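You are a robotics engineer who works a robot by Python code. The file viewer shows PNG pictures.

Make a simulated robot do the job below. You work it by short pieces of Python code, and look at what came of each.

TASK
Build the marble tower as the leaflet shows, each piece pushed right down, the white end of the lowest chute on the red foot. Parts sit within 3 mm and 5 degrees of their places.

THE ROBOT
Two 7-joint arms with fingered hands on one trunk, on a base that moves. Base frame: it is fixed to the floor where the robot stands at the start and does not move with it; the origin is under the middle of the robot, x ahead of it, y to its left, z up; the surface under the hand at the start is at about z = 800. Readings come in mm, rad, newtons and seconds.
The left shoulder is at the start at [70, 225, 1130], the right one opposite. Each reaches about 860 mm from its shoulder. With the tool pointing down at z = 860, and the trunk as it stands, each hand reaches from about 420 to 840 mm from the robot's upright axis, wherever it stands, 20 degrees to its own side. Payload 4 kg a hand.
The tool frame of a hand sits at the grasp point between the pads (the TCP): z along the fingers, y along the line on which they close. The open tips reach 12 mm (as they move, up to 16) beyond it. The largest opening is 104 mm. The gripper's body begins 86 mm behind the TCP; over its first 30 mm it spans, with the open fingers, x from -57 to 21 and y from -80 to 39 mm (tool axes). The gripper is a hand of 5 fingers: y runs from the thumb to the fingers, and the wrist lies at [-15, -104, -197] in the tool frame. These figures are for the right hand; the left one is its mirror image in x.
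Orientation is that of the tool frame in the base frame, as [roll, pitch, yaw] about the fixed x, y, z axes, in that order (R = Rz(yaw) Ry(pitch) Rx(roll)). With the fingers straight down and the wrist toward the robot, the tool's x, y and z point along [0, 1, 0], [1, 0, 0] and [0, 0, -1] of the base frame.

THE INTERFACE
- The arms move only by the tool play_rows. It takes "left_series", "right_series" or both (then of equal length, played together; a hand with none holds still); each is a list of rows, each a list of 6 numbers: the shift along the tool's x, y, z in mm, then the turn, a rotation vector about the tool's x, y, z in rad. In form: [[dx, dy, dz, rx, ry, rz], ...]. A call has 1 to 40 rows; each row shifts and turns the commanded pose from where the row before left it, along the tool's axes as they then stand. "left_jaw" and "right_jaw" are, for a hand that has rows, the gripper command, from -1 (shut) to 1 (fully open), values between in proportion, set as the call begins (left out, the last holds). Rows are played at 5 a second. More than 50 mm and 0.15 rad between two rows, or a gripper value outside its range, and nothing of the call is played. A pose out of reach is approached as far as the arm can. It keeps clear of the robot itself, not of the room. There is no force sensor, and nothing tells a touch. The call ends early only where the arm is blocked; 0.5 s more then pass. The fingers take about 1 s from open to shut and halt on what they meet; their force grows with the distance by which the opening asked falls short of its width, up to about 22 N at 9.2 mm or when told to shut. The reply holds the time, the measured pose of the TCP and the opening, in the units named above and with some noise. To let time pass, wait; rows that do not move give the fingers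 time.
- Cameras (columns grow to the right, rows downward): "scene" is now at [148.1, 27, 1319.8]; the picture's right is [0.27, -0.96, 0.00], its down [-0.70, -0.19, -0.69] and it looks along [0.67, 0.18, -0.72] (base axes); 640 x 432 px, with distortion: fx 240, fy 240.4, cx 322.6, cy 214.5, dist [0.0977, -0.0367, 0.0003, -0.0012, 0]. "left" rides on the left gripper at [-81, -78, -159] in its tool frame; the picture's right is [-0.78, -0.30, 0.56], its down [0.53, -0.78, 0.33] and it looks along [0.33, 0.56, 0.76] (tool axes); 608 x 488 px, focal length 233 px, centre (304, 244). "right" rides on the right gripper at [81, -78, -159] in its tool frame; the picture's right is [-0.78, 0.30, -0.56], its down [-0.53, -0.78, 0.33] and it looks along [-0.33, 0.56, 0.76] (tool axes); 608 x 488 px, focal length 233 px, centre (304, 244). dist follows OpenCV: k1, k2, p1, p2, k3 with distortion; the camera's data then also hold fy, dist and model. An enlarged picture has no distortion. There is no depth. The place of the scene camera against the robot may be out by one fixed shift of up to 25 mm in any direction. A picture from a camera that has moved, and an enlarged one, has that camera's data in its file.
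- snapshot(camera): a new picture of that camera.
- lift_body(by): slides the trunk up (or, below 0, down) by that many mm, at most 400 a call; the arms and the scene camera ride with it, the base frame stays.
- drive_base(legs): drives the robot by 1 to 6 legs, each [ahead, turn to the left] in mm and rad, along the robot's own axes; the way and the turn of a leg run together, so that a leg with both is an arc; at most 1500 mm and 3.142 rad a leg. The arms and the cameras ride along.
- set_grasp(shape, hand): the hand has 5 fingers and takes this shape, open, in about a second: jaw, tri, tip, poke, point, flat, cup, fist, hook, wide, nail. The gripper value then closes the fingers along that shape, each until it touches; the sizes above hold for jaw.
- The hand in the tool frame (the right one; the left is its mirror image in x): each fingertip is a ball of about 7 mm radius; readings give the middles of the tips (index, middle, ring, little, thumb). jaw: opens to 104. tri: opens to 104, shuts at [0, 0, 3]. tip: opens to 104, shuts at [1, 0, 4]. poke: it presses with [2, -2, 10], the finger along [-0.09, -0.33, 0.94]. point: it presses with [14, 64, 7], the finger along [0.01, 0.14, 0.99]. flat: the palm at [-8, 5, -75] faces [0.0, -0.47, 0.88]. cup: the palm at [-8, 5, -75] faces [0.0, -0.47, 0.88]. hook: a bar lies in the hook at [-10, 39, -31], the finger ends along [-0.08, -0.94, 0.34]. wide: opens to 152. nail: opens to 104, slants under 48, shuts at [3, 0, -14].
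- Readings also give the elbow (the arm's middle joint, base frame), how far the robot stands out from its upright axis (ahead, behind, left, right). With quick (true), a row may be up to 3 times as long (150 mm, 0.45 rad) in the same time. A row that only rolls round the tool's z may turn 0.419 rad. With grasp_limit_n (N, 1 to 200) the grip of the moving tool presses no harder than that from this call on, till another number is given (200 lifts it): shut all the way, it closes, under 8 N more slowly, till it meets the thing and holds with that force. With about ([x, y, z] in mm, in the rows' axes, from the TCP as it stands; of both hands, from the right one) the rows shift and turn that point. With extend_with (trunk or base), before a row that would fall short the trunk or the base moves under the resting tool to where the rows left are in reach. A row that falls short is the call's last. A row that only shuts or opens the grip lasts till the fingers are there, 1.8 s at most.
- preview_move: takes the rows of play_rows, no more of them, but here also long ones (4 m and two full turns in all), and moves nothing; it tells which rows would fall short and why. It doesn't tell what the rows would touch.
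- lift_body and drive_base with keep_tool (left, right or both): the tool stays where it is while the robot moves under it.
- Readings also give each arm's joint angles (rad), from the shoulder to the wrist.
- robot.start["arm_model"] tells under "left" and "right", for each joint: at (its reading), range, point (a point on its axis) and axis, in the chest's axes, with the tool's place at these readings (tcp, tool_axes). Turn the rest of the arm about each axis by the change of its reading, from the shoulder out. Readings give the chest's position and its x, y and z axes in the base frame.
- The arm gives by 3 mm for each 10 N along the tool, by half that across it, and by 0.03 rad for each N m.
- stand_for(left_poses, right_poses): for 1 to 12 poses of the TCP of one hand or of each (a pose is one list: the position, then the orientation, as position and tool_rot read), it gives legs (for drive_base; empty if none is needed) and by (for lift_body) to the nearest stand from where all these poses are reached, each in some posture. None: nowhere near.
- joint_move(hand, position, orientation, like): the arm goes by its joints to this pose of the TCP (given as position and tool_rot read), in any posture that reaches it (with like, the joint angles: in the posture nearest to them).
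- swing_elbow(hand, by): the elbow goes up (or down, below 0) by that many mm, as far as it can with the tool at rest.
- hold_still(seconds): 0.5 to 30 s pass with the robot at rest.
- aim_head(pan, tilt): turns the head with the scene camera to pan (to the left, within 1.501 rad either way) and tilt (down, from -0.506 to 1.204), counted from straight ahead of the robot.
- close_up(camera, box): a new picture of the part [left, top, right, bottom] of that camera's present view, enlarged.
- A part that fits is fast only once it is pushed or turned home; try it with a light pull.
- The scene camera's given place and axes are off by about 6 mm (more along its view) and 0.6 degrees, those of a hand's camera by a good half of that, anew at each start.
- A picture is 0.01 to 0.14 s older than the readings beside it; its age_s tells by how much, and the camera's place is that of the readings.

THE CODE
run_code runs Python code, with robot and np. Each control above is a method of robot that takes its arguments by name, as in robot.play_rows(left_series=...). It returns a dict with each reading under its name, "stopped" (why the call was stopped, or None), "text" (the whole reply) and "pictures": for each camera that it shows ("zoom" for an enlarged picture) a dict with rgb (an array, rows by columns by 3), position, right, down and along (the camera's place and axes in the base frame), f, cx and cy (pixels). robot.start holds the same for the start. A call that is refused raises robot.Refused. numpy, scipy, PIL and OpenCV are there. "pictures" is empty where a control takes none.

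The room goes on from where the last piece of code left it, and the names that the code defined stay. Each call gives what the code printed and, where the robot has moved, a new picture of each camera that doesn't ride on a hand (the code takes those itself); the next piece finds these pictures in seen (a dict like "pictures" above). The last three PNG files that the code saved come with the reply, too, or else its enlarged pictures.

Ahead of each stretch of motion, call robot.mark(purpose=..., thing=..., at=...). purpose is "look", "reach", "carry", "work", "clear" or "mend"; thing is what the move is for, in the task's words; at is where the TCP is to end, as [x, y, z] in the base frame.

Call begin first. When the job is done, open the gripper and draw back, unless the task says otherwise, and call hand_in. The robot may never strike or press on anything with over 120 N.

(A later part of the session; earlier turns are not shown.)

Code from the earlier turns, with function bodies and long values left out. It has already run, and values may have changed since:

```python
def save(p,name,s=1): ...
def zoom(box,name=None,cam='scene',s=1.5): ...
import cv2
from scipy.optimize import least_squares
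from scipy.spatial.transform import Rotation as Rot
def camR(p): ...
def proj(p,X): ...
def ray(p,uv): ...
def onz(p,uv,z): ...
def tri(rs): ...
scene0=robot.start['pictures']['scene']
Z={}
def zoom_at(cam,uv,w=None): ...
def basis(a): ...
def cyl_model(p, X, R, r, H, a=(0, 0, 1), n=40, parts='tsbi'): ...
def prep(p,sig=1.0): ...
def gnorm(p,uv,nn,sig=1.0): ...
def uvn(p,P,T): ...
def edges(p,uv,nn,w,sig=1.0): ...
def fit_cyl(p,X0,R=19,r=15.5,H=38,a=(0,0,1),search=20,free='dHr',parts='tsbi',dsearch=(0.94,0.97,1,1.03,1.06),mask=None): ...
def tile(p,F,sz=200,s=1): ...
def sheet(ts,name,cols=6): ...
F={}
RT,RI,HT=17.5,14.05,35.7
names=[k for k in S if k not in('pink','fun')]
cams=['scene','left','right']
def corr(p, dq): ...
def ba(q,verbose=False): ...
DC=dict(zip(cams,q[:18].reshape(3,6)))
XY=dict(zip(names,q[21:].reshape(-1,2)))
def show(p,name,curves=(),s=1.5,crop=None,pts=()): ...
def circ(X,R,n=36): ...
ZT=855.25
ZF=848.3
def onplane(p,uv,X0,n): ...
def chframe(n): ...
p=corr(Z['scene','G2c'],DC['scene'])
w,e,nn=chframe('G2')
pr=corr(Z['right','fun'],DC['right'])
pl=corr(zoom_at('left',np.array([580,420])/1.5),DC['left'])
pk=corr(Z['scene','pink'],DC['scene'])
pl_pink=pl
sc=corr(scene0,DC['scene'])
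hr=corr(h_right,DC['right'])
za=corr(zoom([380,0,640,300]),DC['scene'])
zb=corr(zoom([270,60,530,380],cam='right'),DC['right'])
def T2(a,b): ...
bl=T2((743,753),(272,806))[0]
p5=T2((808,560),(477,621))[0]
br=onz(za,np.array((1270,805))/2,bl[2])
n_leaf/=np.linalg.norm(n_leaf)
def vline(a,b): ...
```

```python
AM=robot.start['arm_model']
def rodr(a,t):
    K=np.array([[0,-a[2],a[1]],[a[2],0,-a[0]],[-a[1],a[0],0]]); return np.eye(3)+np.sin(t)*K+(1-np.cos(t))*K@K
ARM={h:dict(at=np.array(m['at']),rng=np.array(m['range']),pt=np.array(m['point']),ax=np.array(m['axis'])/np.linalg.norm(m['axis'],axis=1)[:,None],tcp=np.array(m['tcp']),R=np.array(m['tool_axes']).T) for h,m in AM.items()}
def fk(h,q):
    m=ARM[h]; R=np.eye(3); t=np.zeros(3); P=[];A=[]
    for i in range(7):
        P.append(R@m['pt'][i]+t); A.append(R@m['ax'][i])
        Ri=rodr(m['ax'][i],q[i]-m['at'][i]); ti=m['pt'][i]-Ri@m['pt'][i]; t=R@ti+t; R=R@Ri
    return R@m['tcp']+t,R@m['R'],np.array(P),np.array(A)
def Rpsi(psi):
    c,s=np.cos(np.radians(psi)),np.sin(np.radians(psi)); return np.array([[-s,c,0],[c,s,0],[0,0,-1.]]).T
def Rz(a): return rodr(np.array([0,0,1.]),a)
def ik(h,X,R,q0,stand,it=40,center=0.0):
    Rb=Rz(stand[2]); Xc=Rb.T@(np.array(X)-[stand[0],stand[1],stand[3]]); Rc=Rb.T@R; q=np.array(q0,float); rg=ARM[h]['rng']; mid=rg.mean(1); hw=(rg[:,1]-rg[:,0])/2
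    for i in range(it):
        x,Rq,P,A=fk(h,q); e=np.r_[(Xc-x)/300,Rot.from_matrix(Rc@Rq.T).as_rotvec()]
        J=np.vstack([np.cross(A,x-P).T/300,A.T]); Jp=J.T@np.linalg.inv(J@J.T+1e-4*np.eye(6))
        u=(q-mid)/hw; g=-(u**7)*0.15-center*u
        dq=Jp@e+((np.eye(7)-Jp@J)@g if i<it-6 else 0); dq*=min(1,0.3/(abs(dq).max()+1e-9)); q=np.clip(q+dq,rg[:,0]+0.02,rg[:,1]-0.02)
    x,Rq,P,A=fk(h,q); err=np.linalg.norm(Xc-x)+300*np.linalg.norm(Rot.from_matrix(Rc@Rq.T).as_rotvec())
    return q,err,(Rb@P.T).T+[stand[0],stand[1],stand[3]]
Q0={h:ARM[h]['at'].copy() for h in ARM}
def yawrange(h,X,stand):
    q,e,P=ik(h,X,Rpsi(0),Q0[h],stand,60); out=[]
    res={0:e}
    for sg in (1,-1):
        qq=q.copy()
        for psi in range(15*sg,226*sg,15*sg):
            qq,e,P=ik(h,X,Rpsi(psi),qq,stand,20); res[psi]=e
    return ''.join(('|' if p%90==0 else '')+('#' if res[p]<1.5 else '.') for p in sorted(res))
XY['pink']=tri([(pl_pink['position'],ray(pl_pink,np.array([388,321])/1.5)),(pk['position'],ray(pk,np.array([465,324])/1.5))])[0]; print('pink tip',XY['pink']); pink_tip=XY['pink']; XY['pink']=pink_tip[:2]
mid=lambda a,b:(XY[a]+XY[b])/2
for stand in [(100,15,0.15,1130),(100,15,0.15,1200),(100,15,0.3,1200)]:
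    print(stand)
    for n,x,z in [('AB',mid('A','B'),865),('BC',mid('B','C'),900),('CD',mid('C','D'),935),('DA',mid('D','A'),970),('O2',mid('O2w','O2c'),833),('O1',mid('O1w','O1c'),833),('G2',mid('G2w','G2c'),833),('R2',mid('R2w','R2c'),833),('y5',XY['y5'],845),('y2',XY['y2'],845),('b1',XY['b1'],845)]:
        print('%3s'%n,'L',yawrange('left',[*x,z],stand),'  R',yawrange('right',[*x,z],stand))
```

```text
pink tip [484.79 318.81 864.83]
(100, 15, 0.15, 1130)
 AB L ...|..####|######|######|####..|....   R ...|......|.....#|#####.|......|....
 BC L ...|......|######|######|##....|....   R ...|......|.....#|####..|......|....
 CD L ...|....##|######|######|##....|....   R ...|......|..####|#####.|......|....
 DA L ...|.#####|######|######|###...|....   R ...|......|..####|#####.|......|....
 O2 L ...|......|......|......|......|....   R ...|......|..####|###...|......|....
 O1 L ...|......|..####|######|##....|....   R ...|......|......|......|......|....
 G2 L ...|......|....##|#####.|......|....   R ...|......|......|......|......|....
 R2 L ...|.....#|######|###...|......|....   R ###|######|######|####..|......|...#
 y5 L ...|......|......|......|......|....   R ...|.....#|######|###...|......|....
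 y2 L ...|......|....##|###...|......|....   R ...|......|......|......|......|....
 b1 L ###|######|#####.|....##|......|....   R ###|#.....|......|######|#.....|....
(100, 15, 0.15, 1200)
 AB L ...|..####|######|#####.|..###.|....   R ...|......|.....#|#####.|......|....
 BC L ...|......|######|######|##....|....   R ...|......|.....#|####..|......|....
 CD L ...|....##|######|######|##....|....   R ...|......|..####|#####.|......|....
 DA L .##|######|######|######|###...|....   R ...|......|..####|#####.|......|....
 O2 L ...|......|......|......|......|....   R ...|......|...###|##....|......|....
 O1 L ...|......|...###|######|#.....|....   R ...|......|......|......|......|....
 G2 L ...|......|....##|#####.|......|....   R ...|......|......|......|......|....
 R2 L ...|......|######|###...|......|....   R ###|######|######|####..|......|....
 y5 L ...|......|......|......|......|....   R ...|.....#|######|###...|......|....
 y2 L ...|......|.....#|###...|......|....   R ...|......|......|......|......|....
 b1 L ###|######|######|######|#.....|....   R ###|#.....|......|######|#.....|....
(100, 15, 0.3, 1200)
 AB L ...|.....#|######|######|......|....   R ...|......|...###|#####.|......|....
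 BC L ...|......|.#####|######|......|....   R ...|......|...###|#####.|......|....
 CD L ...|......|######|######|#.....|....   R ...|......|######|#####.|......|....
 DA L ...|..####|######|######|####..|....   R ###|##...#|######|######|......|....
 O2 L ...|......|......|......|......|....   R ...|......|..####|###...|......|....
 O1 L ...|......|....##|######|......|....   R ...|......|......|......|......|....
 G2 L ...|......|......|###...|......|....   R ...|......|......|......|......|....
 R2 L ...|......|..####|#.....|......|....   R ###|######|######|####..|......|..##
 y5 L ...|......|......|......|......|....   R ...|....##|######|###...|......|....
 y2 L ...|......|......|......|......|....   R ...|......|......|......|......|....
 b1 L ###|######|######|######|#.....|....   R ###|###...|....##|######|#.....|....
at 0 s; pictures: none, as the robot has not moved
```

```python
def seq(h,poses,stand,n=8):
    q=Q0[h].copy(); last=None
    for name,X,psi in poses:
        X=np.array(X,float)
        if last is None: last=(np.array([546,400,1030.]) if h=='left' else np.array([616,-20,1030.]),8)
        worst=0
        for t in np.linspace(0,1,n+1)[1:]:
            q,e,P=ik(h,last[0]*(1-t)+X*t,Rpsi(last[1]*(1-t)+psi*t),q,stand,16); worst=max(worst,e)
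        last=(X,psi); print('%7s'%name,'err %.1f %.1f'%(e,worst),q,'elb',P[3].round(0),'wr',P[5].round(0),'d %.0f'%np.linalg.norm(P[5]-P[1]))
for stand in [(110,10,0.1,1130),(110,10,0.1,1230)]:
    print(stand)
    seq('left',[('R2',[*mid('R2w','R2c'),833],-64.5),('AB',[*mid('A','B'),862],109.7),('y3',[*XY['y3'],845],-15),('C',[*XY['C'],875],-15),('O1',[*mid('O1w','O1c'),833],93.6),('BC',[*mid('B','C'),898],19.7),('y2',[*XY['y2'],845],0),('G2',[*mid('G2w','G2c'),833],8.3),('CD',[*mid('C','D'),934],-70.3),('y1',[*XY['y1'],845],-60),('P',[*mid('Pw','Pc'),833],-80.7),('DA',[*mid('D','A'),970],19.7),('R1',[*mid('R1w','R1c'),833],8),('AB',[*mid('A','B'),1006],109.7),('G1',[*mid('G1w','G1c'),833],-82),('CD',[*mid('C','D'),1078],-70.3),('C',[*XY['C'],1115],-20)],stand)
    seq('right',[('b5',[*XY['b5'],845],10),('D',[*XY['D'],875],30),('b4',[*XY['b4'],845],20),('O2',[*mid('O2w','O2c'),833],7.7),('tmp',[540,60,833],-82),('y5',[*XY['y5'],845],-45),('C',[*XY['C'],1020],20),('b6',[*XY['b6'],845],-45),('D',[*XY['D'],1120],20)],stand)
```

```text
(110, 10, 0.1, 1130)
     R2 err 0.0 0.0 [ 1.13  0.06 -1.22  1.25  1.16 -1.07 -0.17] elb [458. 273. 996.] wr [ 645.   28. 1030.] d 542
     AB err 0.0 0.0 [ 1.61  0.33 -1.88  1.27  1.45 -1.9   2.73] elb [ 465.  361. 1138.] wr [ 684.  155. 1059.] d 539
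     y3 err 0.0 0.0 [ 1.44  0.3  -1.62  0.96  1.27 -0.82  0.42] elb [ 466.  351. 1088.] wr [ 735.  202. 1042.] d 586
      C err 0.0 0.0 [ 1.4   0.52 -1.48  1.43  1.05 -1.01  0.65] elb [ 433.  416. 1081.] wr [ 663.  207. 1072.] d 510
     O1 err 0.0 0.0 [ 1.39  0.49 -1.54  0.92  0.89 -1.69  1.98] elb [ 438.  406. 1076.] wr [ 734.  324. 1030.] d 592
     BC err 0.0 0.0 [ 1.54  0.57 -1.63  1.57  0.91 -1.31  1.35] elb [ 428.  430. 1119.] wr [ 636.  201. 1095.] d 482
     y2 err 0.0 0.0 [ 1.38  0.31 -1.46  0.89  1.05 -0.93  0.61] elb [ 462.  355. 1070.] wr [ 745.  231. 1042.] d 595
     G2 err 0.0 0.0 [ 1.29  0.57 -1.37  1.09  0.95 -0.97  0.69] elb [ 418.  429. 1055.] wr [ 709.  324. 1030.] d 568
     CD err 0.0 0.0 [ 1.36  0.53 -1.21  1.35  1.68 -1.22 -0.6 ] elb [ 429.  420. 1075.] wr [ 682.  249. 1131.] d 525
     y1 err 0.0 0.0 [ 0.86  1.67 -1.23  2.25  1.87 -0.73 -0.81] elb [ 117.  569. 1145.] wr [ 381.  442. 1042.] d 314
      P err 0.0 0.0 [ 1.06  0.92 -1.08  1.34  1.87 -1.33 -1.23] elb [ 323.  510. 1034.] wr [ 629.  452. 1030.] d 526
     DA err 0.0 0.0 [ 1.52  0.64 -1.39  2.01  0.94 -1.72  1.52] elb [ 415.  448. 1120.] wr [ 523.  160. 1167.] d 377
     R1 err 0.0 0.0 [ 1.52 -0.21 -1.84  1.69  0.9  -1.59  2.03] elb [ 482.  185. 1108.] wr [ 428. -111. 1030.] d 455
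     AB err 0.0 0.0 [ 2.07  0.24 -2.21  1.27  1.88 -1.85  2.59] elb [ 439.  332. 1277.] wr [ 684.  155. 1203.] d 539
     G1 err 0.0 0.0 [ 1.37  1.23 -1.61  1.39  2.21 -1.26 -1.56] elb [ 251.  557. 1104.] wr [ 553.  558. 1030.] d 517
     CD err 0.0 0.0 [ 1.69  0.5  -1.3   1.24  1.91 -1.36 -0.55] elb [ 438.  410. 1172.] wr [ 682.  249. 1275.] d 545
      C err 0.0 0.0 [ 1.84  0.46 -1.44  1.25  1.49 -1.28  0.38] elb [ 435.  398. 1214.] wr [ 667.  215. 1312.] d 542
     b5 err 0.0 0.0 [ 1.54  0.34 -1.8   1.43 -2.2   1.05 -1.88] elb [ 527. -267. 1116.] wr [ 657.    6. 1042.] d 510
      D err 0.0 0.0 [ 1.62  0.26 -1.81  1.7  -2.17  1.05 -1.9 ] elb [ 531. -241. 1143.] wr [ 564.   60. 1072.] d 453
     b4 err 0.0 0.0 [ 1.52  0.17 -1.8   0.98 -1.92  0.83 -2.37] elb [ 532. -212. 1110.] wr [ 735.   13. 1042.] d 583
     O2 err 0.0 0.0 [ 1.51  0.35 -1.81  1.03 -1.98  0.84 -2.26] elb [ 526. -271. 1107.] wr [ 755.  -75. 1030.] d 577
    tmp err 0.0 0.0 [ 1.72 -0.12 -2.04  1.52 -1.41  1.74 -0.04] elb [ 518. -117. 1168.] wr [ 511.  161. 1030.] d 491
     y5 err 0.0 0.0 [ 1.65  0.46 -1.98  1.35 -2.06  1.39 -1.23] elb [ 517. -305. 1145.] wr [ 702.  -78. 1042.] d 524
      C err 0.0 0.0 [ 1.81  0.01 -1.68  1.06 -1.8   1.16 -2.25] elb [ 520. -158. 1205.] wr [ 667.  115. 1217.] d 572
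     b6 err 0.0 0.0 [ 1.67  0.63 -1.98  1.77 -2.13  1.53 -1.01] elb [ 496. -357. 1150.] wr [ 612.  -90. 1042.] d 436
      D err 0.0 0.0 [ 2.08  0.21 -1.63  1.54 -1.66  1.34 -2.01] elb [ 492. -228. 1287.] wr [ 554.   75. 1317.] d 488
(110, 10, 0.1, 1230)
     R2 err 0.0 0.0 [ 0.92 -0.01 -1.13  1.08  1.02 -0.98 -0.36] elb [ 426.  248. 1038.] wr [ 645.   28. 1030.] d 569
     AB err 50.4 51.0 [ 0.69 -0.19 -0.17  1.14 -0.7  -1.99  1.79] elb [384. 197. 993.] wr [ 684.  154. 1060.] d 560
     y3 err 0.0 0.0 [ 0.94  0.04 -0.56  0.76  0.47 -0.96 -0.02] elb [ 432.  270. 1048.] wr [ 735.  202. 1042.] d 609
      C err 0.0 0.0 [ 0.78  0.25 -0.68  1.32  0.5  -1.19  0.22] elb [ 386.  335. 1011.] wr [ 663.  207. 1072.] d 531
     O1 err 0.0 0.0 [ 0.94  0.17 -0.39  0.68 -0.24 -1.6   1.63] elb [ 424.  317. 1051.] wr [ 734.  324. 1030.] d 617
     BC err 0.0 0.0 [ 0.71  0.24 -0.59  1.48  0.12 -1.49  0.76] elb [372. 330. 995.] wr [ 636.  201. 1095.] d 499
     y2 err 0.0 0.0 [ 1.01  0.1  -0.71  0.67  0.46 -0.91  0.29] elb [ 441.  290. 1068.] wr [ 745.  231. 1042.] d 617
     G2 err 0.0 0.0 [ 0.9   0.34 -0.7   0.9   0.49 -0.96  0.39] elb [ 402.  364. 1045.] wr [ 709.  324. 1030.] d 593
     CD err 0.0 0.0 [ 0.98  0.41 -0.85  1.3   1.34 -1.31 -0.72] elb [ 409.  383. 1070.] wr [ 682.  249. 1131.] d 534
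     y1 err 0.0 0.0 [ 0.06  1.5  -0.69  2.09  1.71 -0.57 -0.89] elb [ 142.  569. 1194.] wr [ 381.  442. 1042.] d 355
      P err 0.0 0.0 [ 0.77  0.75 -0.78  1.18  1.62 -1.36 -1.38] elb [ 320.  472. 1059.] wr [ 629.  452. 1030.] d 554
     DA err 0.0 0.0 [ 0.93  0.53 -1.02  2.    0.46 -1.8   1.27] elb [ 382.  417. 1064.] wr [ 523.  160. 1167.] d 380
     R1 err 0.0 0.0 [ 1.04 -0.16 -1.74  1.54  0.42 -1.65  1.81] elb [ 440.  198. 1064.] wr [ 428. -111. 1030.] d 487
     AB err 0.0 0.0 [ 1.83  0.28 -2.1   1.3   1.68 -1.81  2.71] elb [ 461.  347. 1303.] wr [ 684.  155. 1203.] d 535
     G1 err 0.0 0.0 [ 1.12  1.13 -1.55  1.24  2.22 -1.14 -1.72] elb [ 271.  543. 1160.] wr [ 553.  558. 1030.] d 545
     CD err 0.0 0.0 [ 1.49  0.54 -1.3   1.34  1.79 -1.23 -0.58] elb [ 432.  423. 1213.] wr [ 682.  249. 1275.] d 527
      C err 0.0 0.0 [ 1.63  0.52 -1.4   1.39  1.31 -1.18  0.46] elb [ 437.  415. 1250.] wr [ 667.  215. 1312.] d 517
     b5 err 0.0 0.0 [ 1.37  0.28 -1.87  1.28 -2.35  0.91 -1.81] elb [ 523. -248. 1161.] wr [ 657.    6. 1042.] d 537
      D err 0.0 0.0 [ 1.44  0.22 -1.89  1.59 -2.39  0.95 -1.83] elb [ 528. -229. 1180.] wr [ 564.   60. 1072.] d 476
     b4 err 0.0 0.0 [ 1.35  0.09 -1.85  0.79 -1.98  0.67 -2.38] elb [ 523. -185. 1152.] wr [ 735.   13. 1042.] d 606
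     O2 err 0.0 0.0 [ 1.34  0.26 -1.85  0.82 -2.04  0.67 -2.25] elb [ 521. -241. 1150.] wr [ 755.  -75. 1030.] d 602
    tmp err 0.0 0.0 [ 1.41 -0.12 -2.03  1.37 -1.69  1.76 -0.05] elb [ 514. -117. 1169.] wr [ 511.  161. 1030.] d 520
     y5 err 0.0 0.0 [ 1.44  0.4  -1.98  1.21 -2.19  1.28 -1.17] elb [ 519. -286. 1182.] wr [ 702.  -78. 1042.] d 550
      C err 0.0 0.0 [ 1.65  0.02 -1.76  1.1  -1.95  1.04 -2.14] elb [ 528. -160. 1254.] wr [ 667.  115. 1217.] d 566
     b6 err 0.0 0.0 [ 1.45  0.57 -1.99  1.64 -2.31  1.44 -0.95] elb [ 501. -342. 1186.] wr [ 612.  -90. 1042.] d 466
      D err 0.0 0.0 [ 1.91  0.23 -1.7   1.67 -1.86  1.26 -1.86] elb [ 514. -232. 1336.] wr [ 554.   75. 1317.] d 459
at 0 s; pictures: none, as the robot has not moved
```

```python
robot.mark(purpose='reach',thing='marble tower pieces',at=[520,405,1031])
r=robot.drive_base(legs=[[110,0.1]]); print(r['text'])
r=robot.set_grasp(shape='tri',hand='left'); r=robot.set_grasp(shape='tri',hand='right'); print(r['text']); last=r
```

```text
time_s: 1.8
left_position: [517.3, 397.0, 1030.9]
left_tool_rot: [3.14, -0.001, 1.669]
left_width: 103.9
left_shape: jaw
left_fingertips: [[-5.8, 58.3, 2.8], [10.9, 59.6, 4.3], [27.2, 59.9, 0.4], [43.0, 56.5, -18.6], [-0.1, -60.1, 1.5]]
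left_joint angles: [0.611, 1.159, -0.047, 2.224, 1.19, -1.752, 0.62]
left_elbow: [216.2, 544.2, 1032.8]
right_position: [635.6, -54.3, 1040.5]
right_tool_rot: [-3.141, 0.0, 1.67]
right_width: 103.6
right_shape: jaw
right_fingertips: [[5.5, 57.8, 2.8], [-10.3, 59.4, 3.3], [-27.3, 59.3, 0.4], [-43.1, 57.1, -18.7], [-0.8, -59.1, 2.3]]
right_joint angles: [1.494, 0.634, -1.126, 2.03, -2.096, 1.782, -1.934]
right_elbow: [494.5, -364.5, 1117.5]
trunk travel left (down, up): [-625.0, 315.0]
robot x, y, heading: [111.9, 5.2, 0.104]
stands out: [593.0, 270.0, 607.0, 480.0]
chest position: [109.8, 6.2, 1128.9]
chest axes: [[0.9951, 0.0991, 0.0007], [-0.0991, 0.9951, 0.0002], [-0.0006, -0.0003, 1.0]]
head pan, tilt: [0.269, 0.808]
time_s: 3.6
left_position: [518.2, 397.8, 1031.3]
left_tool_rot: [3.14, -0.001, 1.669]
left_width: 102.1
left_shape: tri
left_fingertips: [[-9.1, 58.3, 3.3], [9.8, 58.2, 4.3], [25.3, -7.4, -54.2], [35.8, -7.7, -61.4], [0.2, -60.0, 1.5]]
left_joint angles: [0.611, 1.159, -0.047, 2.224, 1.19, -1.752, 0.62]
left_elbow: [216.2, 544.2, 1032.8]
right_position: [635.8, -54.2, 1040.0]
right_tool_rot: [-3.141, 0.0, 1.67]
right_width: 101.7
right_shape: tri
right_fingertips: [[8.4, 57.8, 3.2], [-8.8, 58.3, 4.5], [-25.3, -7.4, -51.6], [-35.6, -9.2, -54.6], [-0.8, -59.1, 2.3]]
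right_joint angles: [1.494, 0.634, -1.126, 2.03, -2.096, 1.782, -1.934]
right_elbow: [494.2, -363.5, 1115.5]
trunk travel left (down, up): [-625.0, 315.0]
robot x, y, heading: [111.9, 5.2, 0.104]
stands out: [593.0, 270.0, 607.0, 480.0]
chest position: [110.0, 5.7, 1128.8]
chest axes: [[0.9951, 0.0992, -0.0001], [-0.0992, 0.9951, -0.0001], [0.0001, 0.0001, 1.0]]
head pan, tilt: [0.269, 0.808]
at 4 s; pictures: scene
```

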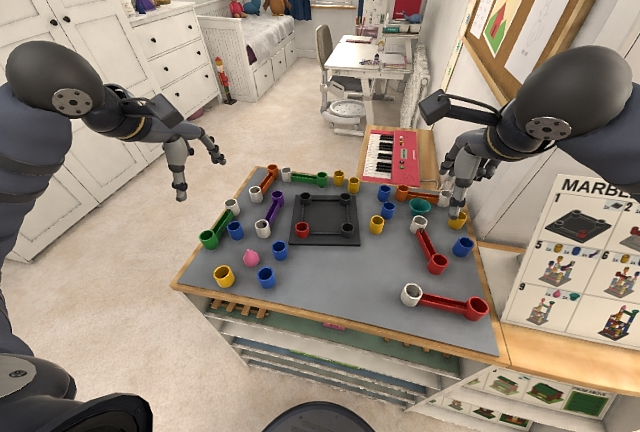

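```python
def slim(p): return {k:v for k,v in p.items() if k in('position','right','down','along','f','cx','cy')}
OBS=[dict(cam=c,st=0,k=k,p=slim(Z[c,k]),uv=f['uv'],dist=f['dist']) for (c,k),f in F.items() if f['inl']>=0.75]
def snap(cam): return robot.snapshot(camera=cam)['pictures'][cam]
def look(cam,X,full=None,H=HT,dq=None,search=12,**kw):
    full=full or snap(cam); dq=DC[cam] if dq is None else dq
    fc=corr(full,dq); Xm=np.array(X,float)-[0,0,H/3]
    if (Xm-fc['position'])@fc['along']<30: return None
    uv=proj(fc,Xm)[0]; W,Hh=full['rgb'].shape[1],full['rgb'].shape[0]
    if not(12<uv[0]<W-12 and 12<uv[1]<Hh-12): return None
    ext=np.ptp(proj(fc,np.vstack([circ(X,RT),circ(np.array(X)-[0,0,H],RT)])),axis=0).max()
    raw=zoom_at(cam,uv,max(W/6,ext*2.4)); p=corr(raw,dq)
    a=dict(R=RT,r=RI,H=H,free='d',dsearch=(0.99,1,1.01),search=search); a.update(kw)
    f=fit_cyl(p,X,**a); f['p']=p; f['raw']=slim(raw); return f
def survey(st,items,cams=cams,name='a.png',thr=0.8,search=14):
    ts=[]
    for c in cams:
        full=snap(c)
        for k in items:
            ft=k in('A','B','C','D'); f=look(c,[*XY[k],ZF if ft else ZT],full,H=25.5 if ft else HT,search=search)
            if f is None or f['inl']<thr: continue
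            OBS.append(dict(cam=c,st=st,k=k,p=f['raw'],uv=f['uv'],dist=f['dist']))
            t=tile(f['p'],f,110); cv2.putText(t,c[0]+' '+k,(3,12),0,.4,(0,255,0)); ts.append(t)
    if ts: sheet(ts,name,11)
    return len(ts)
print(survey(1,names))
def bundle(verbose=True):
    global ZT,ZF
    sts=sorted({(o['cam'],o['st']) for o in OBS}); ns=len(sts)
    def un(q): return dict(zip(cams,q[:18].reshape(3,6))),q[18:21],dict(zip(names,q[21:21+2*len(names)].reshape(-1,2))),dict(zip(sts,q[21+2*len(names):].reshape(-1,6)))
    Rm=np.array([camR(o['p']) for o in OBS]); Pm=np.array([o['p']['position'] for o in OBS]); K=np.array([[o['p']['f'],o['p']['cx'],o['p']['cy']] for o in OBS]); UV=np.array([o['uv'] for o in OBS]); DI=np.array([o['dist'] for o in OBS])
    ci=np.array([cams.index(o['cam']) for o in OBS]); si=np.array([sts.index((o['cam'],o['st'])) for o in OBS]); ki=np.array([names.index(o['k']) for o in OBS]); ft=np.array([o['k'] in('A','B','C','D') for o in OBS])
    pairs=[(names.index(a),names.index(b)) for a,b in ['AB','BC','CD','DA']+[(n+'w',n+'c') for n in ['R1','R2','O1','O2','G1','G2','P']]]; pairs=np.array(pairs)
    sig=np.array([[.006]*3+[13]*3,[.0035]*3+[2.2]*3,[.0035]*3+[2.2]*3]); sst=np.array([[.002]*3+[2.5]*3 if c=='scene' else [.001]*3+[.6]*3 for c,_ in sts])
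    def f(q):
        dc=q[:18].reshape(3,6); xy=q[21:21+2*len(names)].reshape(-1,2); ds=q[21+2*len(names):].reshape(-1,6); d=dc[ci]+ds[si]
        R2=Rm@Rot.from_rotvec(d[:,:3]).as_matrix(); P2=Pm+np.einsum('nij,nj->ni',Rm,d[:,3:]); X=np.c_[xy[ki],np.where(ft,q[19],q[18])]
        c=np.einsum('nji,nj->ni',R2,X-P2); uv=K[:,1:]+K[:,:1]*c[:,:2]/c[:,2:]
        return np.r_[((uv-UV)/0.4).ravel(),(np.linalg.norm(c,axis=1)-DI*q[20])/(0.008*DI),(dc/sig).ravel(),(ds/sst).ravel(),(np.linalg.norm(xy[pairs[:,0]]-xy[pairs[:,1]],axis=1)-120)/0.1]
    q0=np.r_[np.array([DC[c] for c in cams]).ravel(),ZT,ZF,1,np.array([XY[k] for k in names]).ravel(),np.zeros(6*ns)]
    s=least_squares(f,q0,loss='soft_l1',x_scale='jac'); dc,(ZT,ZF,scl),xy,ds=un(s.x); DC.update(dc)
    print('rms',np.sqrt((f(s.x)**2).mean()),'ZT %.2f ZF %.2f scale %.4f'%(ZT,ZF,scl),'map shift',np.mean([xy[k]-XY[k] for k in names],0)); XY.update(xy)
    for c in cams: print(c,np.degrees(DC[c][:3]),DC[c][3:])
    if verbose:
        for k in sts: print(k,np.degrees(ds[k][:3]),ds[k][3:])
    return ds
DS=bundle()
for k in 'ABCD': print(k,XY[k])
```

```text
66
rms 0.2929810415966379 ZT 855.29 ZF 848.34 scale 1.0019 map shift [ 0.13 -0.19]
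scene [-0.31  0.    0.28] [  4.05   3.45 -16.95]
left [ 0.07 -0.05 -0.08] [ 0.4  -0.49  0.65]
right [ 0.03 -0.08  0.22] [-0.47 -0.73 -0.58]
('left', 0) [ 0.01 -0.01 -0.1 ] [ 0.11 -0.17  0.41]
('left', 1) [-0.    0.    0.07] [-0.08  0.13 -0.33]
('right', 0) [-0.01 -0.01  0.02] [0.1  0.17 0.23]
('right', 1) [ 0.02  0.   -0.01] [-0.14 -0.23 -0.28]
('scene', 0) [-0.02 -0.    0.01] [ 0.67  0.03 -0.24]
('scene', 1) [-0.01  0.    0.01] [-0.52  0.1  -0.14]
A [606.54 237.86]
B [719.59 278.13]
C [759.83 165.1 ]
D [646.78 124.83]
at 4 s; pictures: a.png
```

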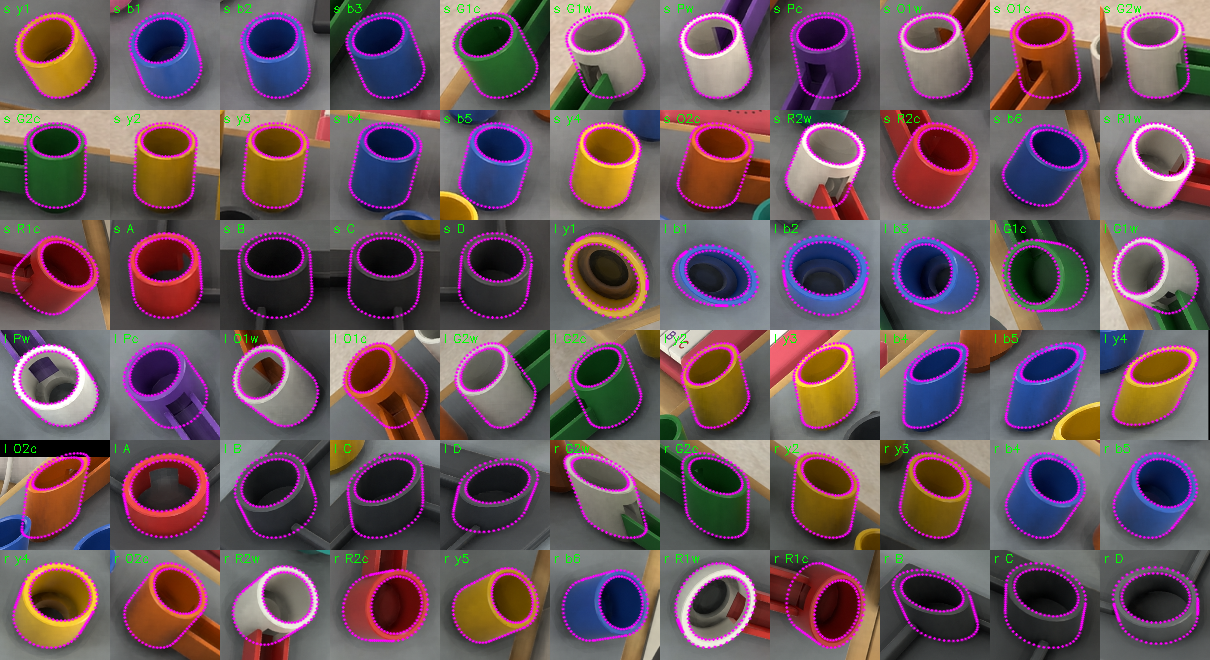

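```python
robot.mark(purpose='look',thing='leaflet',at=[518,398,1031])
r=robot.aim_head(pan=-0.25,tilt=0.808); last=r; p=r['pictures']['scene']; print(slim(p))
z=zoom([370,130,640,312],'a.png',2)
```

```text
Traceback (most recent call last):
  File "code17", line 2, in <module>
    r=robot.aim_head(pan=-0.25,tilt=0.808); last=r; p=r['pictures']['scene']; print(slim(p))
                                                      ~~~~~~~~~~~~~^^^^^^^^^
KeyError: 'scene'
at 5 s; pictures: scene
```

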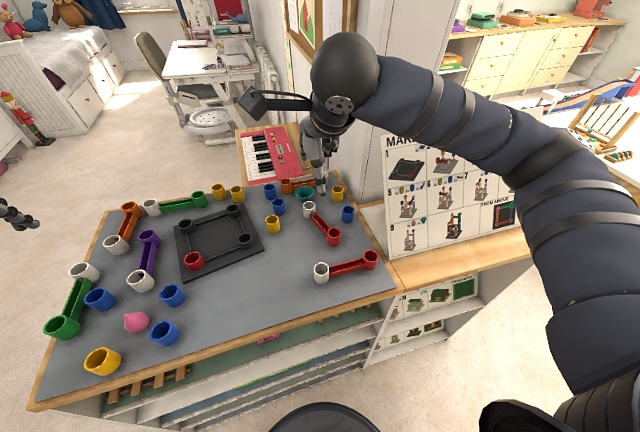

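```python
from scipy.interpolate import CubicSpline, PchipInterpolator
from scipy.spatial.transform import Slerp
def Rof(r,h): return Rot.from_euler('xyz',r[h+'_tool_rot']).as_matrix()
CMD={h:[np.array(last[h+'_position'],float),Rof(last,h)] for h in('left','right')}
CMD['left'][0]=np.array([517.9,397.5,1031.0]); CMD['right'][0]=np.array([635.7,-54.3,1040.0])
def psiof(R): return np.degrees(np.arctan2(R[1,1],R[0,1]))
PSI={h:psiof(CMD[h][1]) for h in CMD}
def path(h,wps,v=42,w=0.135,vend=8,rnd=35):
    """wps: list of (X,psi[,tilt rotvec in base]) ; corners rounded; returns list of poses"""
    X0,R0=CMD[h]; t0=Rot.from_matrix(R0@Rpsi(PSI[h]).T).as_rotvec()
    N=[np.r_[X0,np.radians(PSI[h]),t0]]+[np.r_[np.array(a[0],float),np.radians(a[1]),a[2] if len(a)>2 else np.zeros(3)] for a in wps]; N=np.array(N)
    def dist(d): return np.maximum(np.linalg.norm(d[...,:3],axis=-1),np.linalg.norm(d[...,3:],axis=-1)*v/w)
    pts=[N[0]]
    for i in range(1,len(N)-1):
        a,b=N[i-1]-N[i],N[i+1]-N[i]; la,lb=np.linalg.norm(a[:3])+1e-6,np.linalg.norm(b[:3])+1e-6
        A=N[i]+a*min(rnd/la,0.45); B=N[i]+b*min(rnd/lb,0.45)
        pts+=[(1-t)**2*A+2*t*(1-t)*N[i]+t*t*B for t in np.linspace(0,1,12)]
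    pts.append(N[-1]); pts=np.array(pts); s=np.r_[0,np.cumsum(dist(np.diff(pts,axis=0))+1e-9)]; Ltot=s[-1]
    n=1
    while True:
        k=np.arange(n); st=np.minimum(np.minimum(v*(k+1)/3,vend+(n-1-k)*v/3),v)
        if st.sum()>=Ltot: break
        n+=1
    ss=np.cumsum(st)*Ltot/st.sum(); Q=np.array([np.interp(ss,s,pts[:,j]) for j in range(7)]).T
    return [(q[:3],Rot.from_rotvec(q[4:]).as_matrix()@Rpsi(np.degrees(q[3])),np.degrees(q[3])) for q in Q]
def torows(h,poses):
    X,R=CMD[h]; rows=[]
    for X2,R2,_ in poses:
        rows.append([float(a) for a in np.r_[R.T@(X2-X),Rot.from_matrix(R.T@R2).as_rotvec()]]); X,R=X2,R2
    return rows
def jawv(wd): return float(np.clip(wd/102*2-1,-1,1))
def status(r,hs=('left','right')):
    for h in hs:
        e=np.array(r[h+'_position'])-CMD[h][0]; er=Rot.from_matrix(Rof(r,h)@CMD[h][1].T).as_rotvec()
        print(' t%.1f %s pos'%(r['time_s'],h[0]),np.array(r[h+'_position']),'err',e,'rot',np.degrees(er),'w',r[h+'_width'],'q',np.array(r[h+'_joint angles']),'elb',np.round(r[h+'_elbow']))
    if r['stopped']: print(' STOPPED',r['stopped'])
def play(poses,jaw={},quiet=False,**kw):
    global last
    n=max(len(p) for p in poses.values()); poses={h:list(p)+[p[-1]]*(n-len(p)) for h,p in poses.items()}
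    for i in range(0,n,40):
        a=dict(kw)
        for h,p in poses.items():
            a[h+'_series']=torows(h,p[i:i+40])
            if h in jaw and i==0: a[h+'_jaw']=jawv(jaw[h])
        last=r=robot.play_rows(**a)
        for h,p in poses.items():
            e=p[i:i+40][-1]; CMD[h]=[e[0].copy(),e[1].copy()]; PSI[h]=e[2]
        if r['stopped']:
            status(r,poses.keys()); print(r['text']); raise RuntimeError('stopped')
    if not quiet: status(r,poses.keys())
    return r
def here(h,n=1): return [(CMD[h][0].copy(),CMD[h][1].copy(),PSI[h])]*n
def go(h,wps,jaw=None,quiet=False,kw={},**k): return play({h:path(h,wps,**k)},{} if jaw is None else {h:jaw},quiet,**kw)
def preview(h,wps,**k):
    ps=path(h,wps,**k); st=int(np.ceil(len(ps)/40)); ps=ps[::-1][::st][::-1]
    t=robot.preview_move(**{h+'_series':torows(h,ps)}); return t['text']
def P3(k,z): return np.r_[XY[k],z]
print(preview('right',[(P3('b5',920),30),(P3('b5',845),30)]))
robot.mark(purpose='reach',thing='blue tube',at=[*map(float,XY['b5']),845])
r=go('right',[(P3('b5',935),30),(P3('b5',885),30)],jaw=52); print(r['right_fingertips'])
p=corr(snap('right'),DC['right'])
def tips(h,r=None):
    r=r or last; return np.array(r[h+'_position'])+np.array(r[h+'_fingertips'])@Rof(r,h).T
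def ball(p,X,R=7):
    u,v,_=basis(X-p['position']); t=np.linspace(0,2*np.pi,24); return X+R*(np.cos(t)[:,None]*u+np.sin(t)[:,None]*v)
z=corr(zoom([200,200,460,410],cam='right'),DC['right']); show(z,'a.png',[ball(z,t) for t in tips('right')]+[circ(P3('b5',ZT),17.5)],s=2)
z=zoom([370,110,550,260],'b.png',2)
```

```text
every row is in reach
right fingertips at the last pose, as now bent (base frame): [[803.0, 75.0, 841.0], [813.0, 60.0, 840.0], [764.0, 13.0, 899.0], [769.0, 3.0, 906.0], [706.0, 8.0, 842.0]]
 t6.9 r pos [756.8  39.  882.8] err [-0.8   0.58 -2.2 ] rot [ 0.   -0.24  0.15] w 53.3 q [ 1.29  0.4  -1.3   1.43 -2.21  1.15 -2.52] elb [ 513. -288. 1049.]
[[8.4, 33.4, 4.4], [-10.0, 34.2, 4.2], [-25.3, -7.7, -55.7], [-37.4, -8.5, -61.2], [-0.3, -34.4, 3.0]]
Traceback (most recent call last):
  File "code18", line 67, in <module>
    z=zoom([370,110,550,260],'b.png',2)
  File "code3", line 2, in zoom
    r=robot.close_up(camera=cam,box=list(box)); p=r['pictures']['zoom']
Refused: no such camera
at 7 s; pictures: scene, a.png
```

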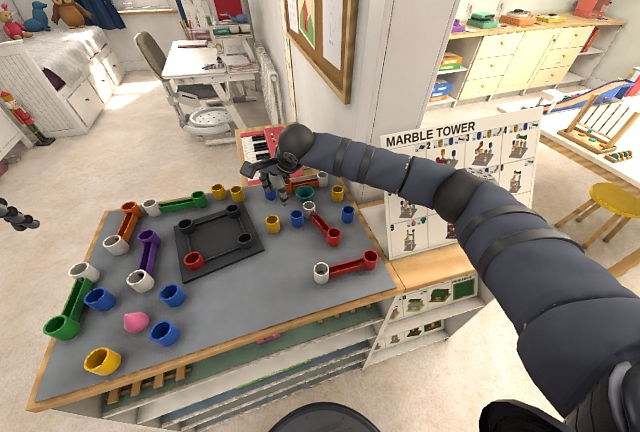

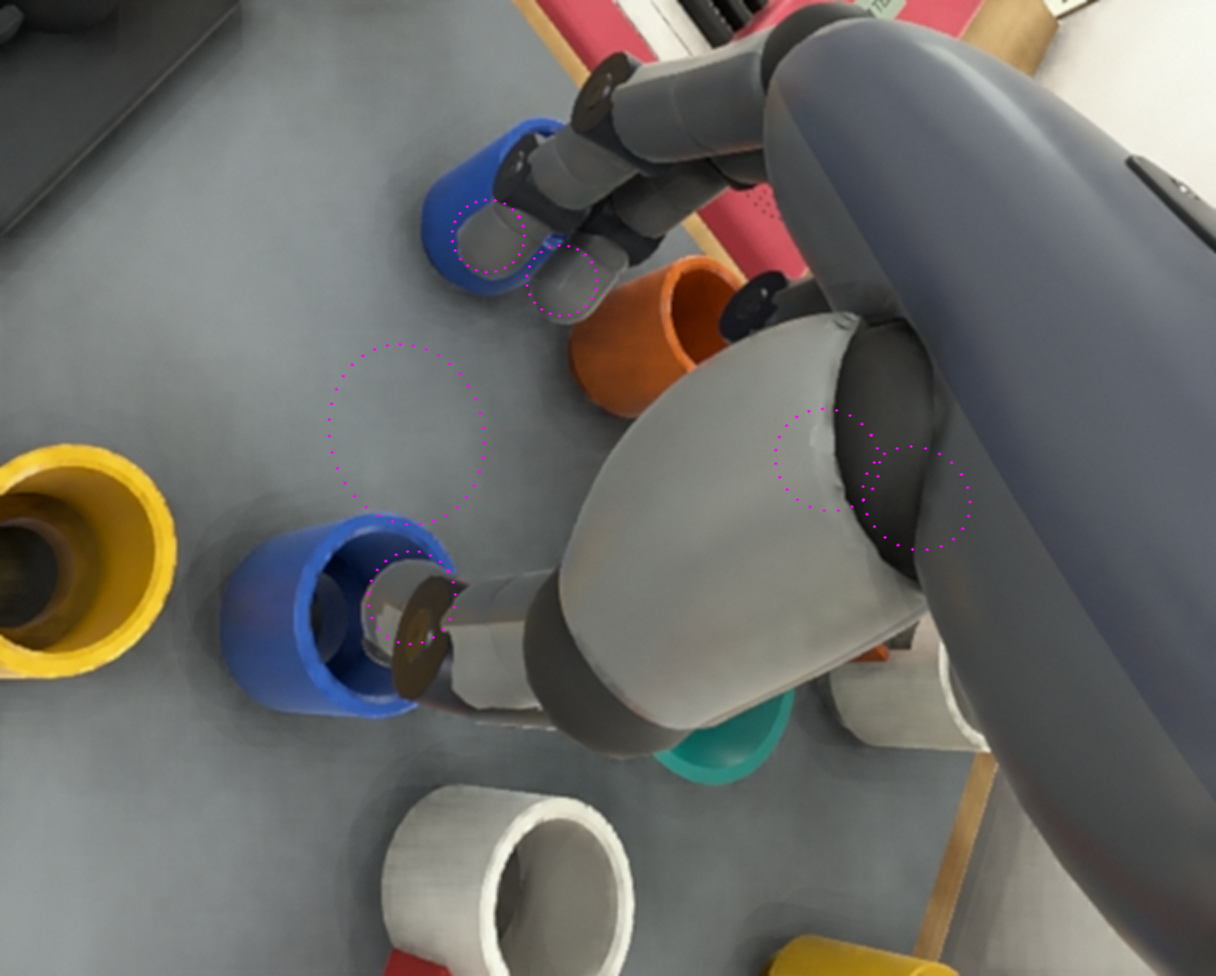

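```python
z=zoom([410,118,516,190],'b.png'); z=zoom([455,105,561,177],'c.png')
def pnp(cam,items,dq0=None,search=20,full=None,verbose=True,prior=None):
    """items: list of (X,H). Returns correction for this picture"""
    full=full or snap(cam); dq0=DC[cam].copy() if dq0 is None else dq0; ob=[]
    for n,X,H in items:
        f=look(cam,X,full,H=H,dq=dq0,search=search)
        if f is not None and f['inl']>0.8: ob.append((n,np.array(X,float),f))
    sg=prior if prior is not None else np.array([.004]*3+[6]*3)
    def g(d):
        res=[]
        for n,X,f in ob:
            p=corr(f['raw'],d); res+=list((proj(p,X)[0]-f['uv'])/0.4)+[(np.linalg.norm(X-p['position'])-f['dist'])/(0.008*f['dist'])]
        return np.r_[res,(d-dq0)/sg]
    s=least_squares(g,dq0,loss='soft_l1',x_scale='jac'); e=g(s.x)[:-6].reshape(-1,3)
    if verbose: print(cam,len(ob),np.degrees(s.x[:3]),s.x[3:],{n:round(float(np.hypot(*a[:2])*0.4),1) for (n,_,_),a in zip(ob,e)})
    return s.x,ob
def itemsof(ks): return [(k,P3(k,ZF if k in('A','B','C','D') else ZT),25.5 if k in('A','B','C','D') else HT) for k in ks]
d,ob=pnp('scene',itemsof(names),search=40,prior=np.array([.01]*3+[12]*3))
d,ob=pnp('scene',itemsof(names),dq0=d,search=10,prior=np.array([.01]*3+[12]*3)); DC['scene']=d
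d,ob=pnp('right',itemsof(names),prior=np.array([.003]*3+[2]*3))
sc=corr(snap('scene'),DC['scene']); X0=onz(sc,(297,214),ZT); print(X0)
f=look('scene',X0,search=30); print(f['X'],f['inl'],onz(f['p'],f['uv'],ZT),'was',XY['b5']); sheet([tile(f['p'],f)],'a.png',1)
```

```text
scene 25 [-0.32  0.    0.29] [ 10.69   2.37 -16.11] {'y1': 0.1, 'b1': 0.3, 'b2': 0.2, 'b3': 0.1, 'G1c': 0.1, 'G1w': 0.1, 'Pw': 0.2, 'Pc': 0.2, 'O1w': 0.3, 'G2w': 0.3, 'G2c': 0.2, 'y2': 0.3, 'y3': 0.1, 'y4': 0.1, 'O2w': 0.2, 'R2w': 0.2, 'R2c': 0.1, 'y5': 0.1, 'b6': 0.2, 'R1w': 0.3, 'R1c': 0.1, 'A': 0.1, 'B': 0.2, 'C': 0.1, 'D': 0.2}
scene 25 [-0.3  -0.01  0.29] [ 10.86   2.57 -15.96] {'y1': 0.2, 'b1': 0.1, 'b2': 0.3, 'b3': 0.1, 'G1c': 0.1, 'G1w': 0.2, 'Pw': 0.4, 'Pc': 0.2, 'O1w': 0.1, 'G2w': 0.1, 'G2c': 0.2, 'y2': 0.2, 'y3': 0.2, 'y4': 0.1, 'O2w': 0.0, 'R2w': 0.2, 'R2c': 0.2, 'y5': 0.2, 'b6': 0.2, 'R1w': 0.1, 'R1c': 0.1, 'A': 0.2, 'B': 0.2, 'C': 0.1, 'D': 0.3}
right 7 [ 0.02 -0.22  0.25] [-0.68 -0.74 -1.76] {'G2c': 0.2, 'y2': 0.0, 'y3': 0.1, 'y4': 0.1, 'y5': 0.1, 'B': 0.1, 'C': 0.1}
[701.57 -11.29 855.29]
[702.97  -9.98 855.35] 0.915 [703.02  -9.98 855.29] was [757.6   38.42]
at 7 s; pictures: b.png, c.png, a.png
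```

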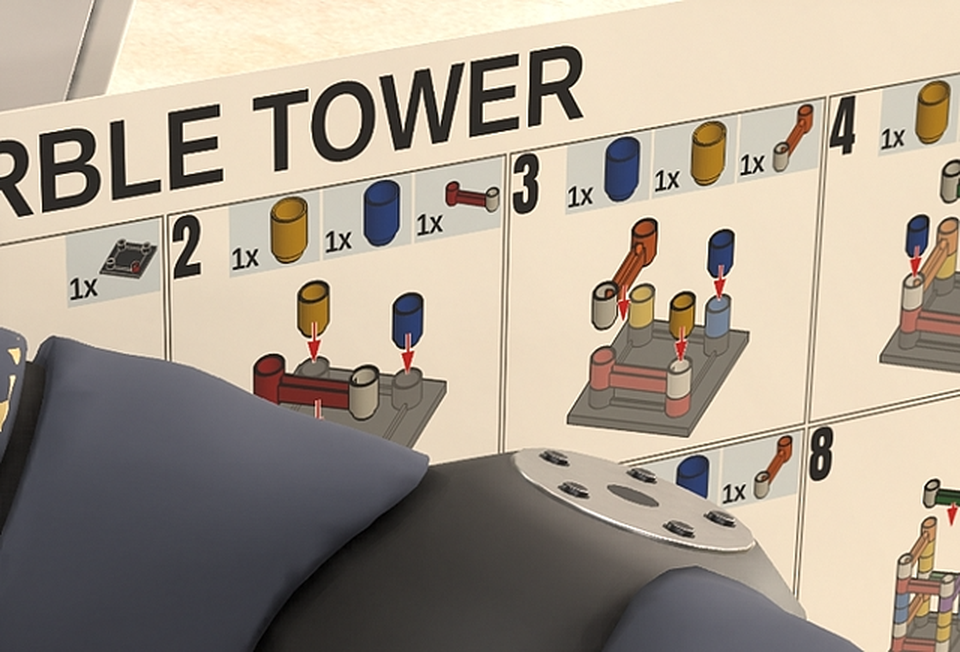

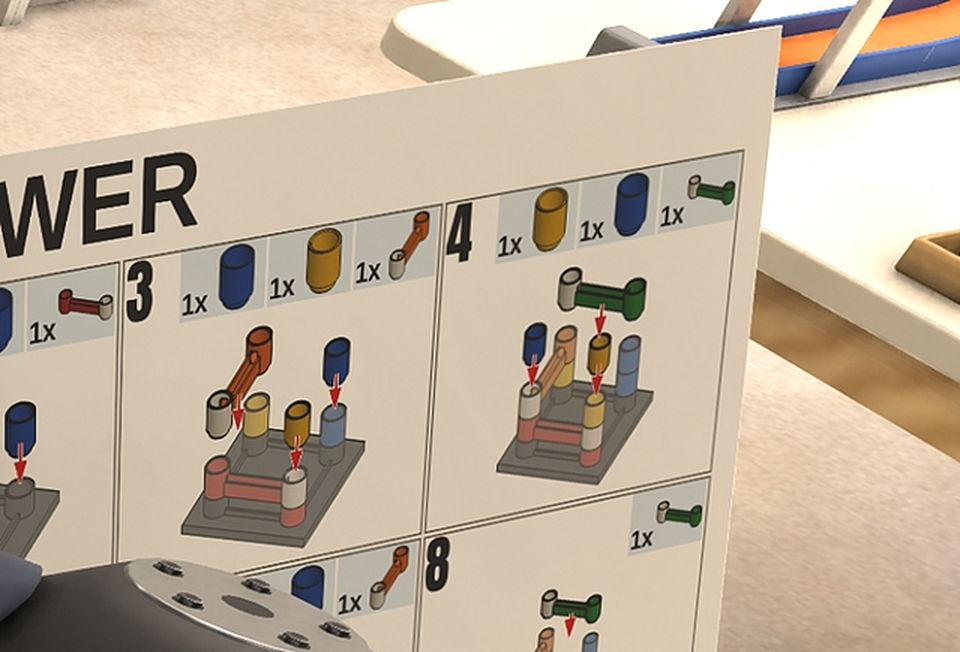

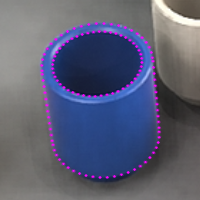

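```python
for o in OBS:
    if o['k']=='b5': o['k']='b5old'
XY['b5old']=XY['b5']; names.append('b5old'); XY['b5']=np.array([703.0,-10.0])
# scene camera: fixed shift now taken per head pose
OBS_scene_dq=DC['scene'].copy()
ontable=[k for k in names if k!='b5old']
n=survey(2,ontable,cams=['right']); ST=3
robot.mark(purpose='reach',thing='blue tube',at=[703,-10,845])
r=go('right',[([715,0,893],30),(P3('b5',880),30)],rnd=20)
n=survey(3,ontable,cams=['right'],thr=0.75)
def rebundle():
    keep=DC['scene'].copy(); DC['scene']=np.array([*np.radians([-0.31,0,0.28]),4.05,3.45,-16.95]); ds=bundle(False); DC['scene']=keep
    for k in ds:
        if k[0]!='scene': print(k,np.degrees(ds[k][:3]),ds[k][3:])
rebundle()
f=look('right',P3('b5',ZT)); print(f['X'],f['inl'],XY['b5'])
show(f['p'],'b.png',[ball(f['p'],t) for t in tips('right')]+[circ(P3('b5',ZT),17.5)],s=1.5)
```

```text
t8.7 r pos [703.7  -9.5 878.7] err [ 0.7  0.5 -1.3] rot [ 0.03 -0.29  0.15] w 53.3 q [ 1.22  0.59 -1.28  1.75 -2.25  1.2  -2.43] elb [ 488. -353. 1040.]
rms 0.30558839170986124 ZT 855.17 ZF 848.22 scale 1.0019 map shift [0.24 0.31]
scene [-0.31  0.01  0.29] [  3.69   3.27 -16.66]
left [ 0.08 -0.05 -0.07] [ 0.07 -0.49  1.01]
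right [ 0.01 -0.1   0.26] [-0.66 -1.08 -0.66]
('left', 0) [ 0.01 -0.01 -0.1 ] [ 0.08 -0.13  0.42]
('left', 1) [-0.    0.    0.07] [-0.07  0.09 -0.31]
('right', 0) [-0.01  0.01 -0.  ] [0.04 0.2  0.38]
('right', 1) [ 0.02  0.02 -0.02] [-0.14 -0.21 -0.07]
('right', 2) [ 0.01 -0.09  0.01] [-0.2   0.06 -0.91]
('right', 3) [-0.02  0.01  0.03] [ 0.26 -0.13  0.21]
[702.5   -9.45 855.55] 0.99 [703.1  -9.6]
at 9 s; pictures: scene, a.png, b.png
```

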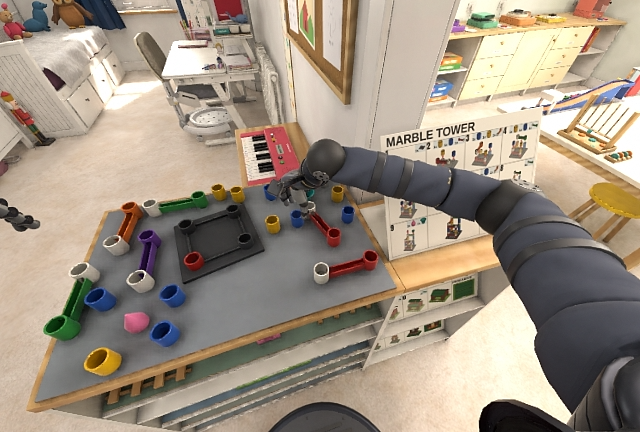

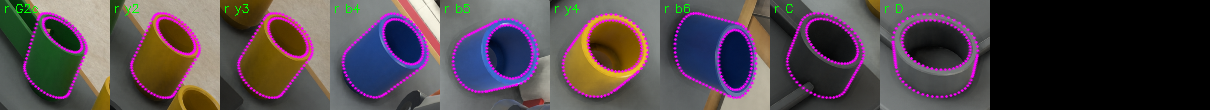

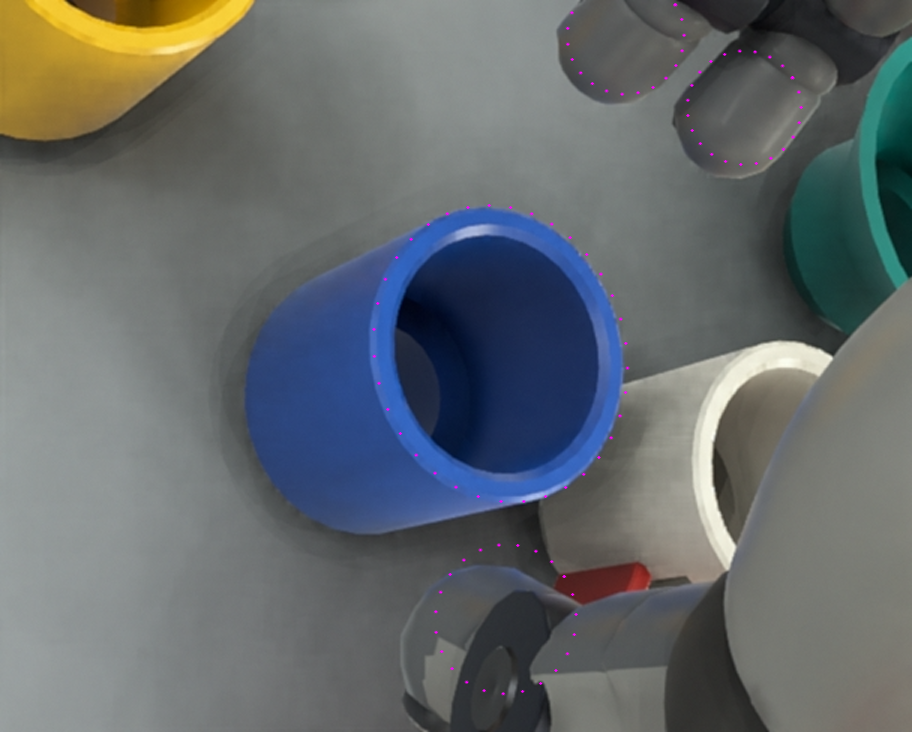

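```python
def toolX(h,X,r=None):
    r=r or last; return Rof(r,h).T@(np.array(X)-np.array(r[h+'_position']))
r=go('right',[([702.6,-10.3,846.5],30)],v=20,vend=6)
r=play({'right':here('right')},{'right':0}); print(r['right_fingertips'])
f=look('right',P3('b5',ZT),free='da'); print(f['X'],f['a'],f['inl'],'tool',toolX('right',f['X']))
show(f['p'],'a.png',[ball(f['p'],t) for t in tips('right')]+[cyl_model(f['p'],f['X'],RT,RI,HT,f['a'])[0]],s=1.5)
print(r['text'])
```

```text
t9.8 r pos [703.   -9.1 845.4] err [ 0.4  1.2 -1.1] rot [ 0.   -0.24  0.15] w 53.3 q [ 1.17  0.59 -1.31  1.72 -2.31  1.14 -2.42] elb [ 482. -351. 1026.]
 t11.3 r pos [703.   -9.6 845.6] err [ 0.4  0.7 -0.9] rot [ 0.03 -0.29  0.15] w 28.2 q [ 1.17  0.59 -1.31  1.72 -2.31  1.14 -2.42] elb [ 480. -350. 1022.]
[[9.4, 19.6, 3.5], [-8.8, 21.6, 4.1], [-24.7, -6.8, -58.9], [-35.3, -7.5, -63.6], [0.3, -22.3, 2.9]]
[700.65 -11.05 858.87] [-0.05 -0.04  1.  ] 0.89 tool [ -0.1   -2.69 -13.28]
time_s: 11.3
left_position: [518.3, 397.8, 1031.3]
left_tool_rot: [3.14, -0.001, 1.669]
left_width: 102.1
left_shape: tri
left_fingertips: [[-9.1, 58.3, 3.3], [9.8, 58.2, 4.3], [25.3, -7.4, -54.2], [35.8, -7.7, -61.4], [0.2, -60.0, 1.5]]
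left_joint angles: [0.607, 1.159, -0.045, 2.224, 1.19, -1.751, 0.62]
left_elbow: [216.2, 544.2, 1032.8]
right_position: [703.0, -9.6, 845.6]
right_tool_rot: [3.137, 0.002, 2.097]
right_width: 28.2
right_shape: tri
right_fingertips: [[9.4, 19.6, 3.5], [-8.8, 21.6, 4.1], [-24.7, -6.8, -58.9], [-35.3, -7.5, -63.6], [0.3, -22.3, 2.9]]
right_joint angles: [1.169, 0.592, -1.306, 1.719, -2.306, 1.141, -2.421]
right_elbow: [480.1, -350.5, 1022.4]
right joints allow a turn about the tool's z of: [2.793, -0.349]
trunk travel left (down, up): [-625.0, 315.0]
robot x, y, heading: [111.9, 5.2, 0.104]
stands out: [649.0, 270.0, 607.0, 466.0]
chest position: [110.0, 5.5, 1130.1]
chest axes: [[0.9951, 0.0993, -0.0002], [-0.0993, 0.9951, -0.0001], [0.0002, 0.0001, 1.0]]
head pan, tilt: [-0.248, 0.808]
at 11 s; pictures: scene, a.png
```

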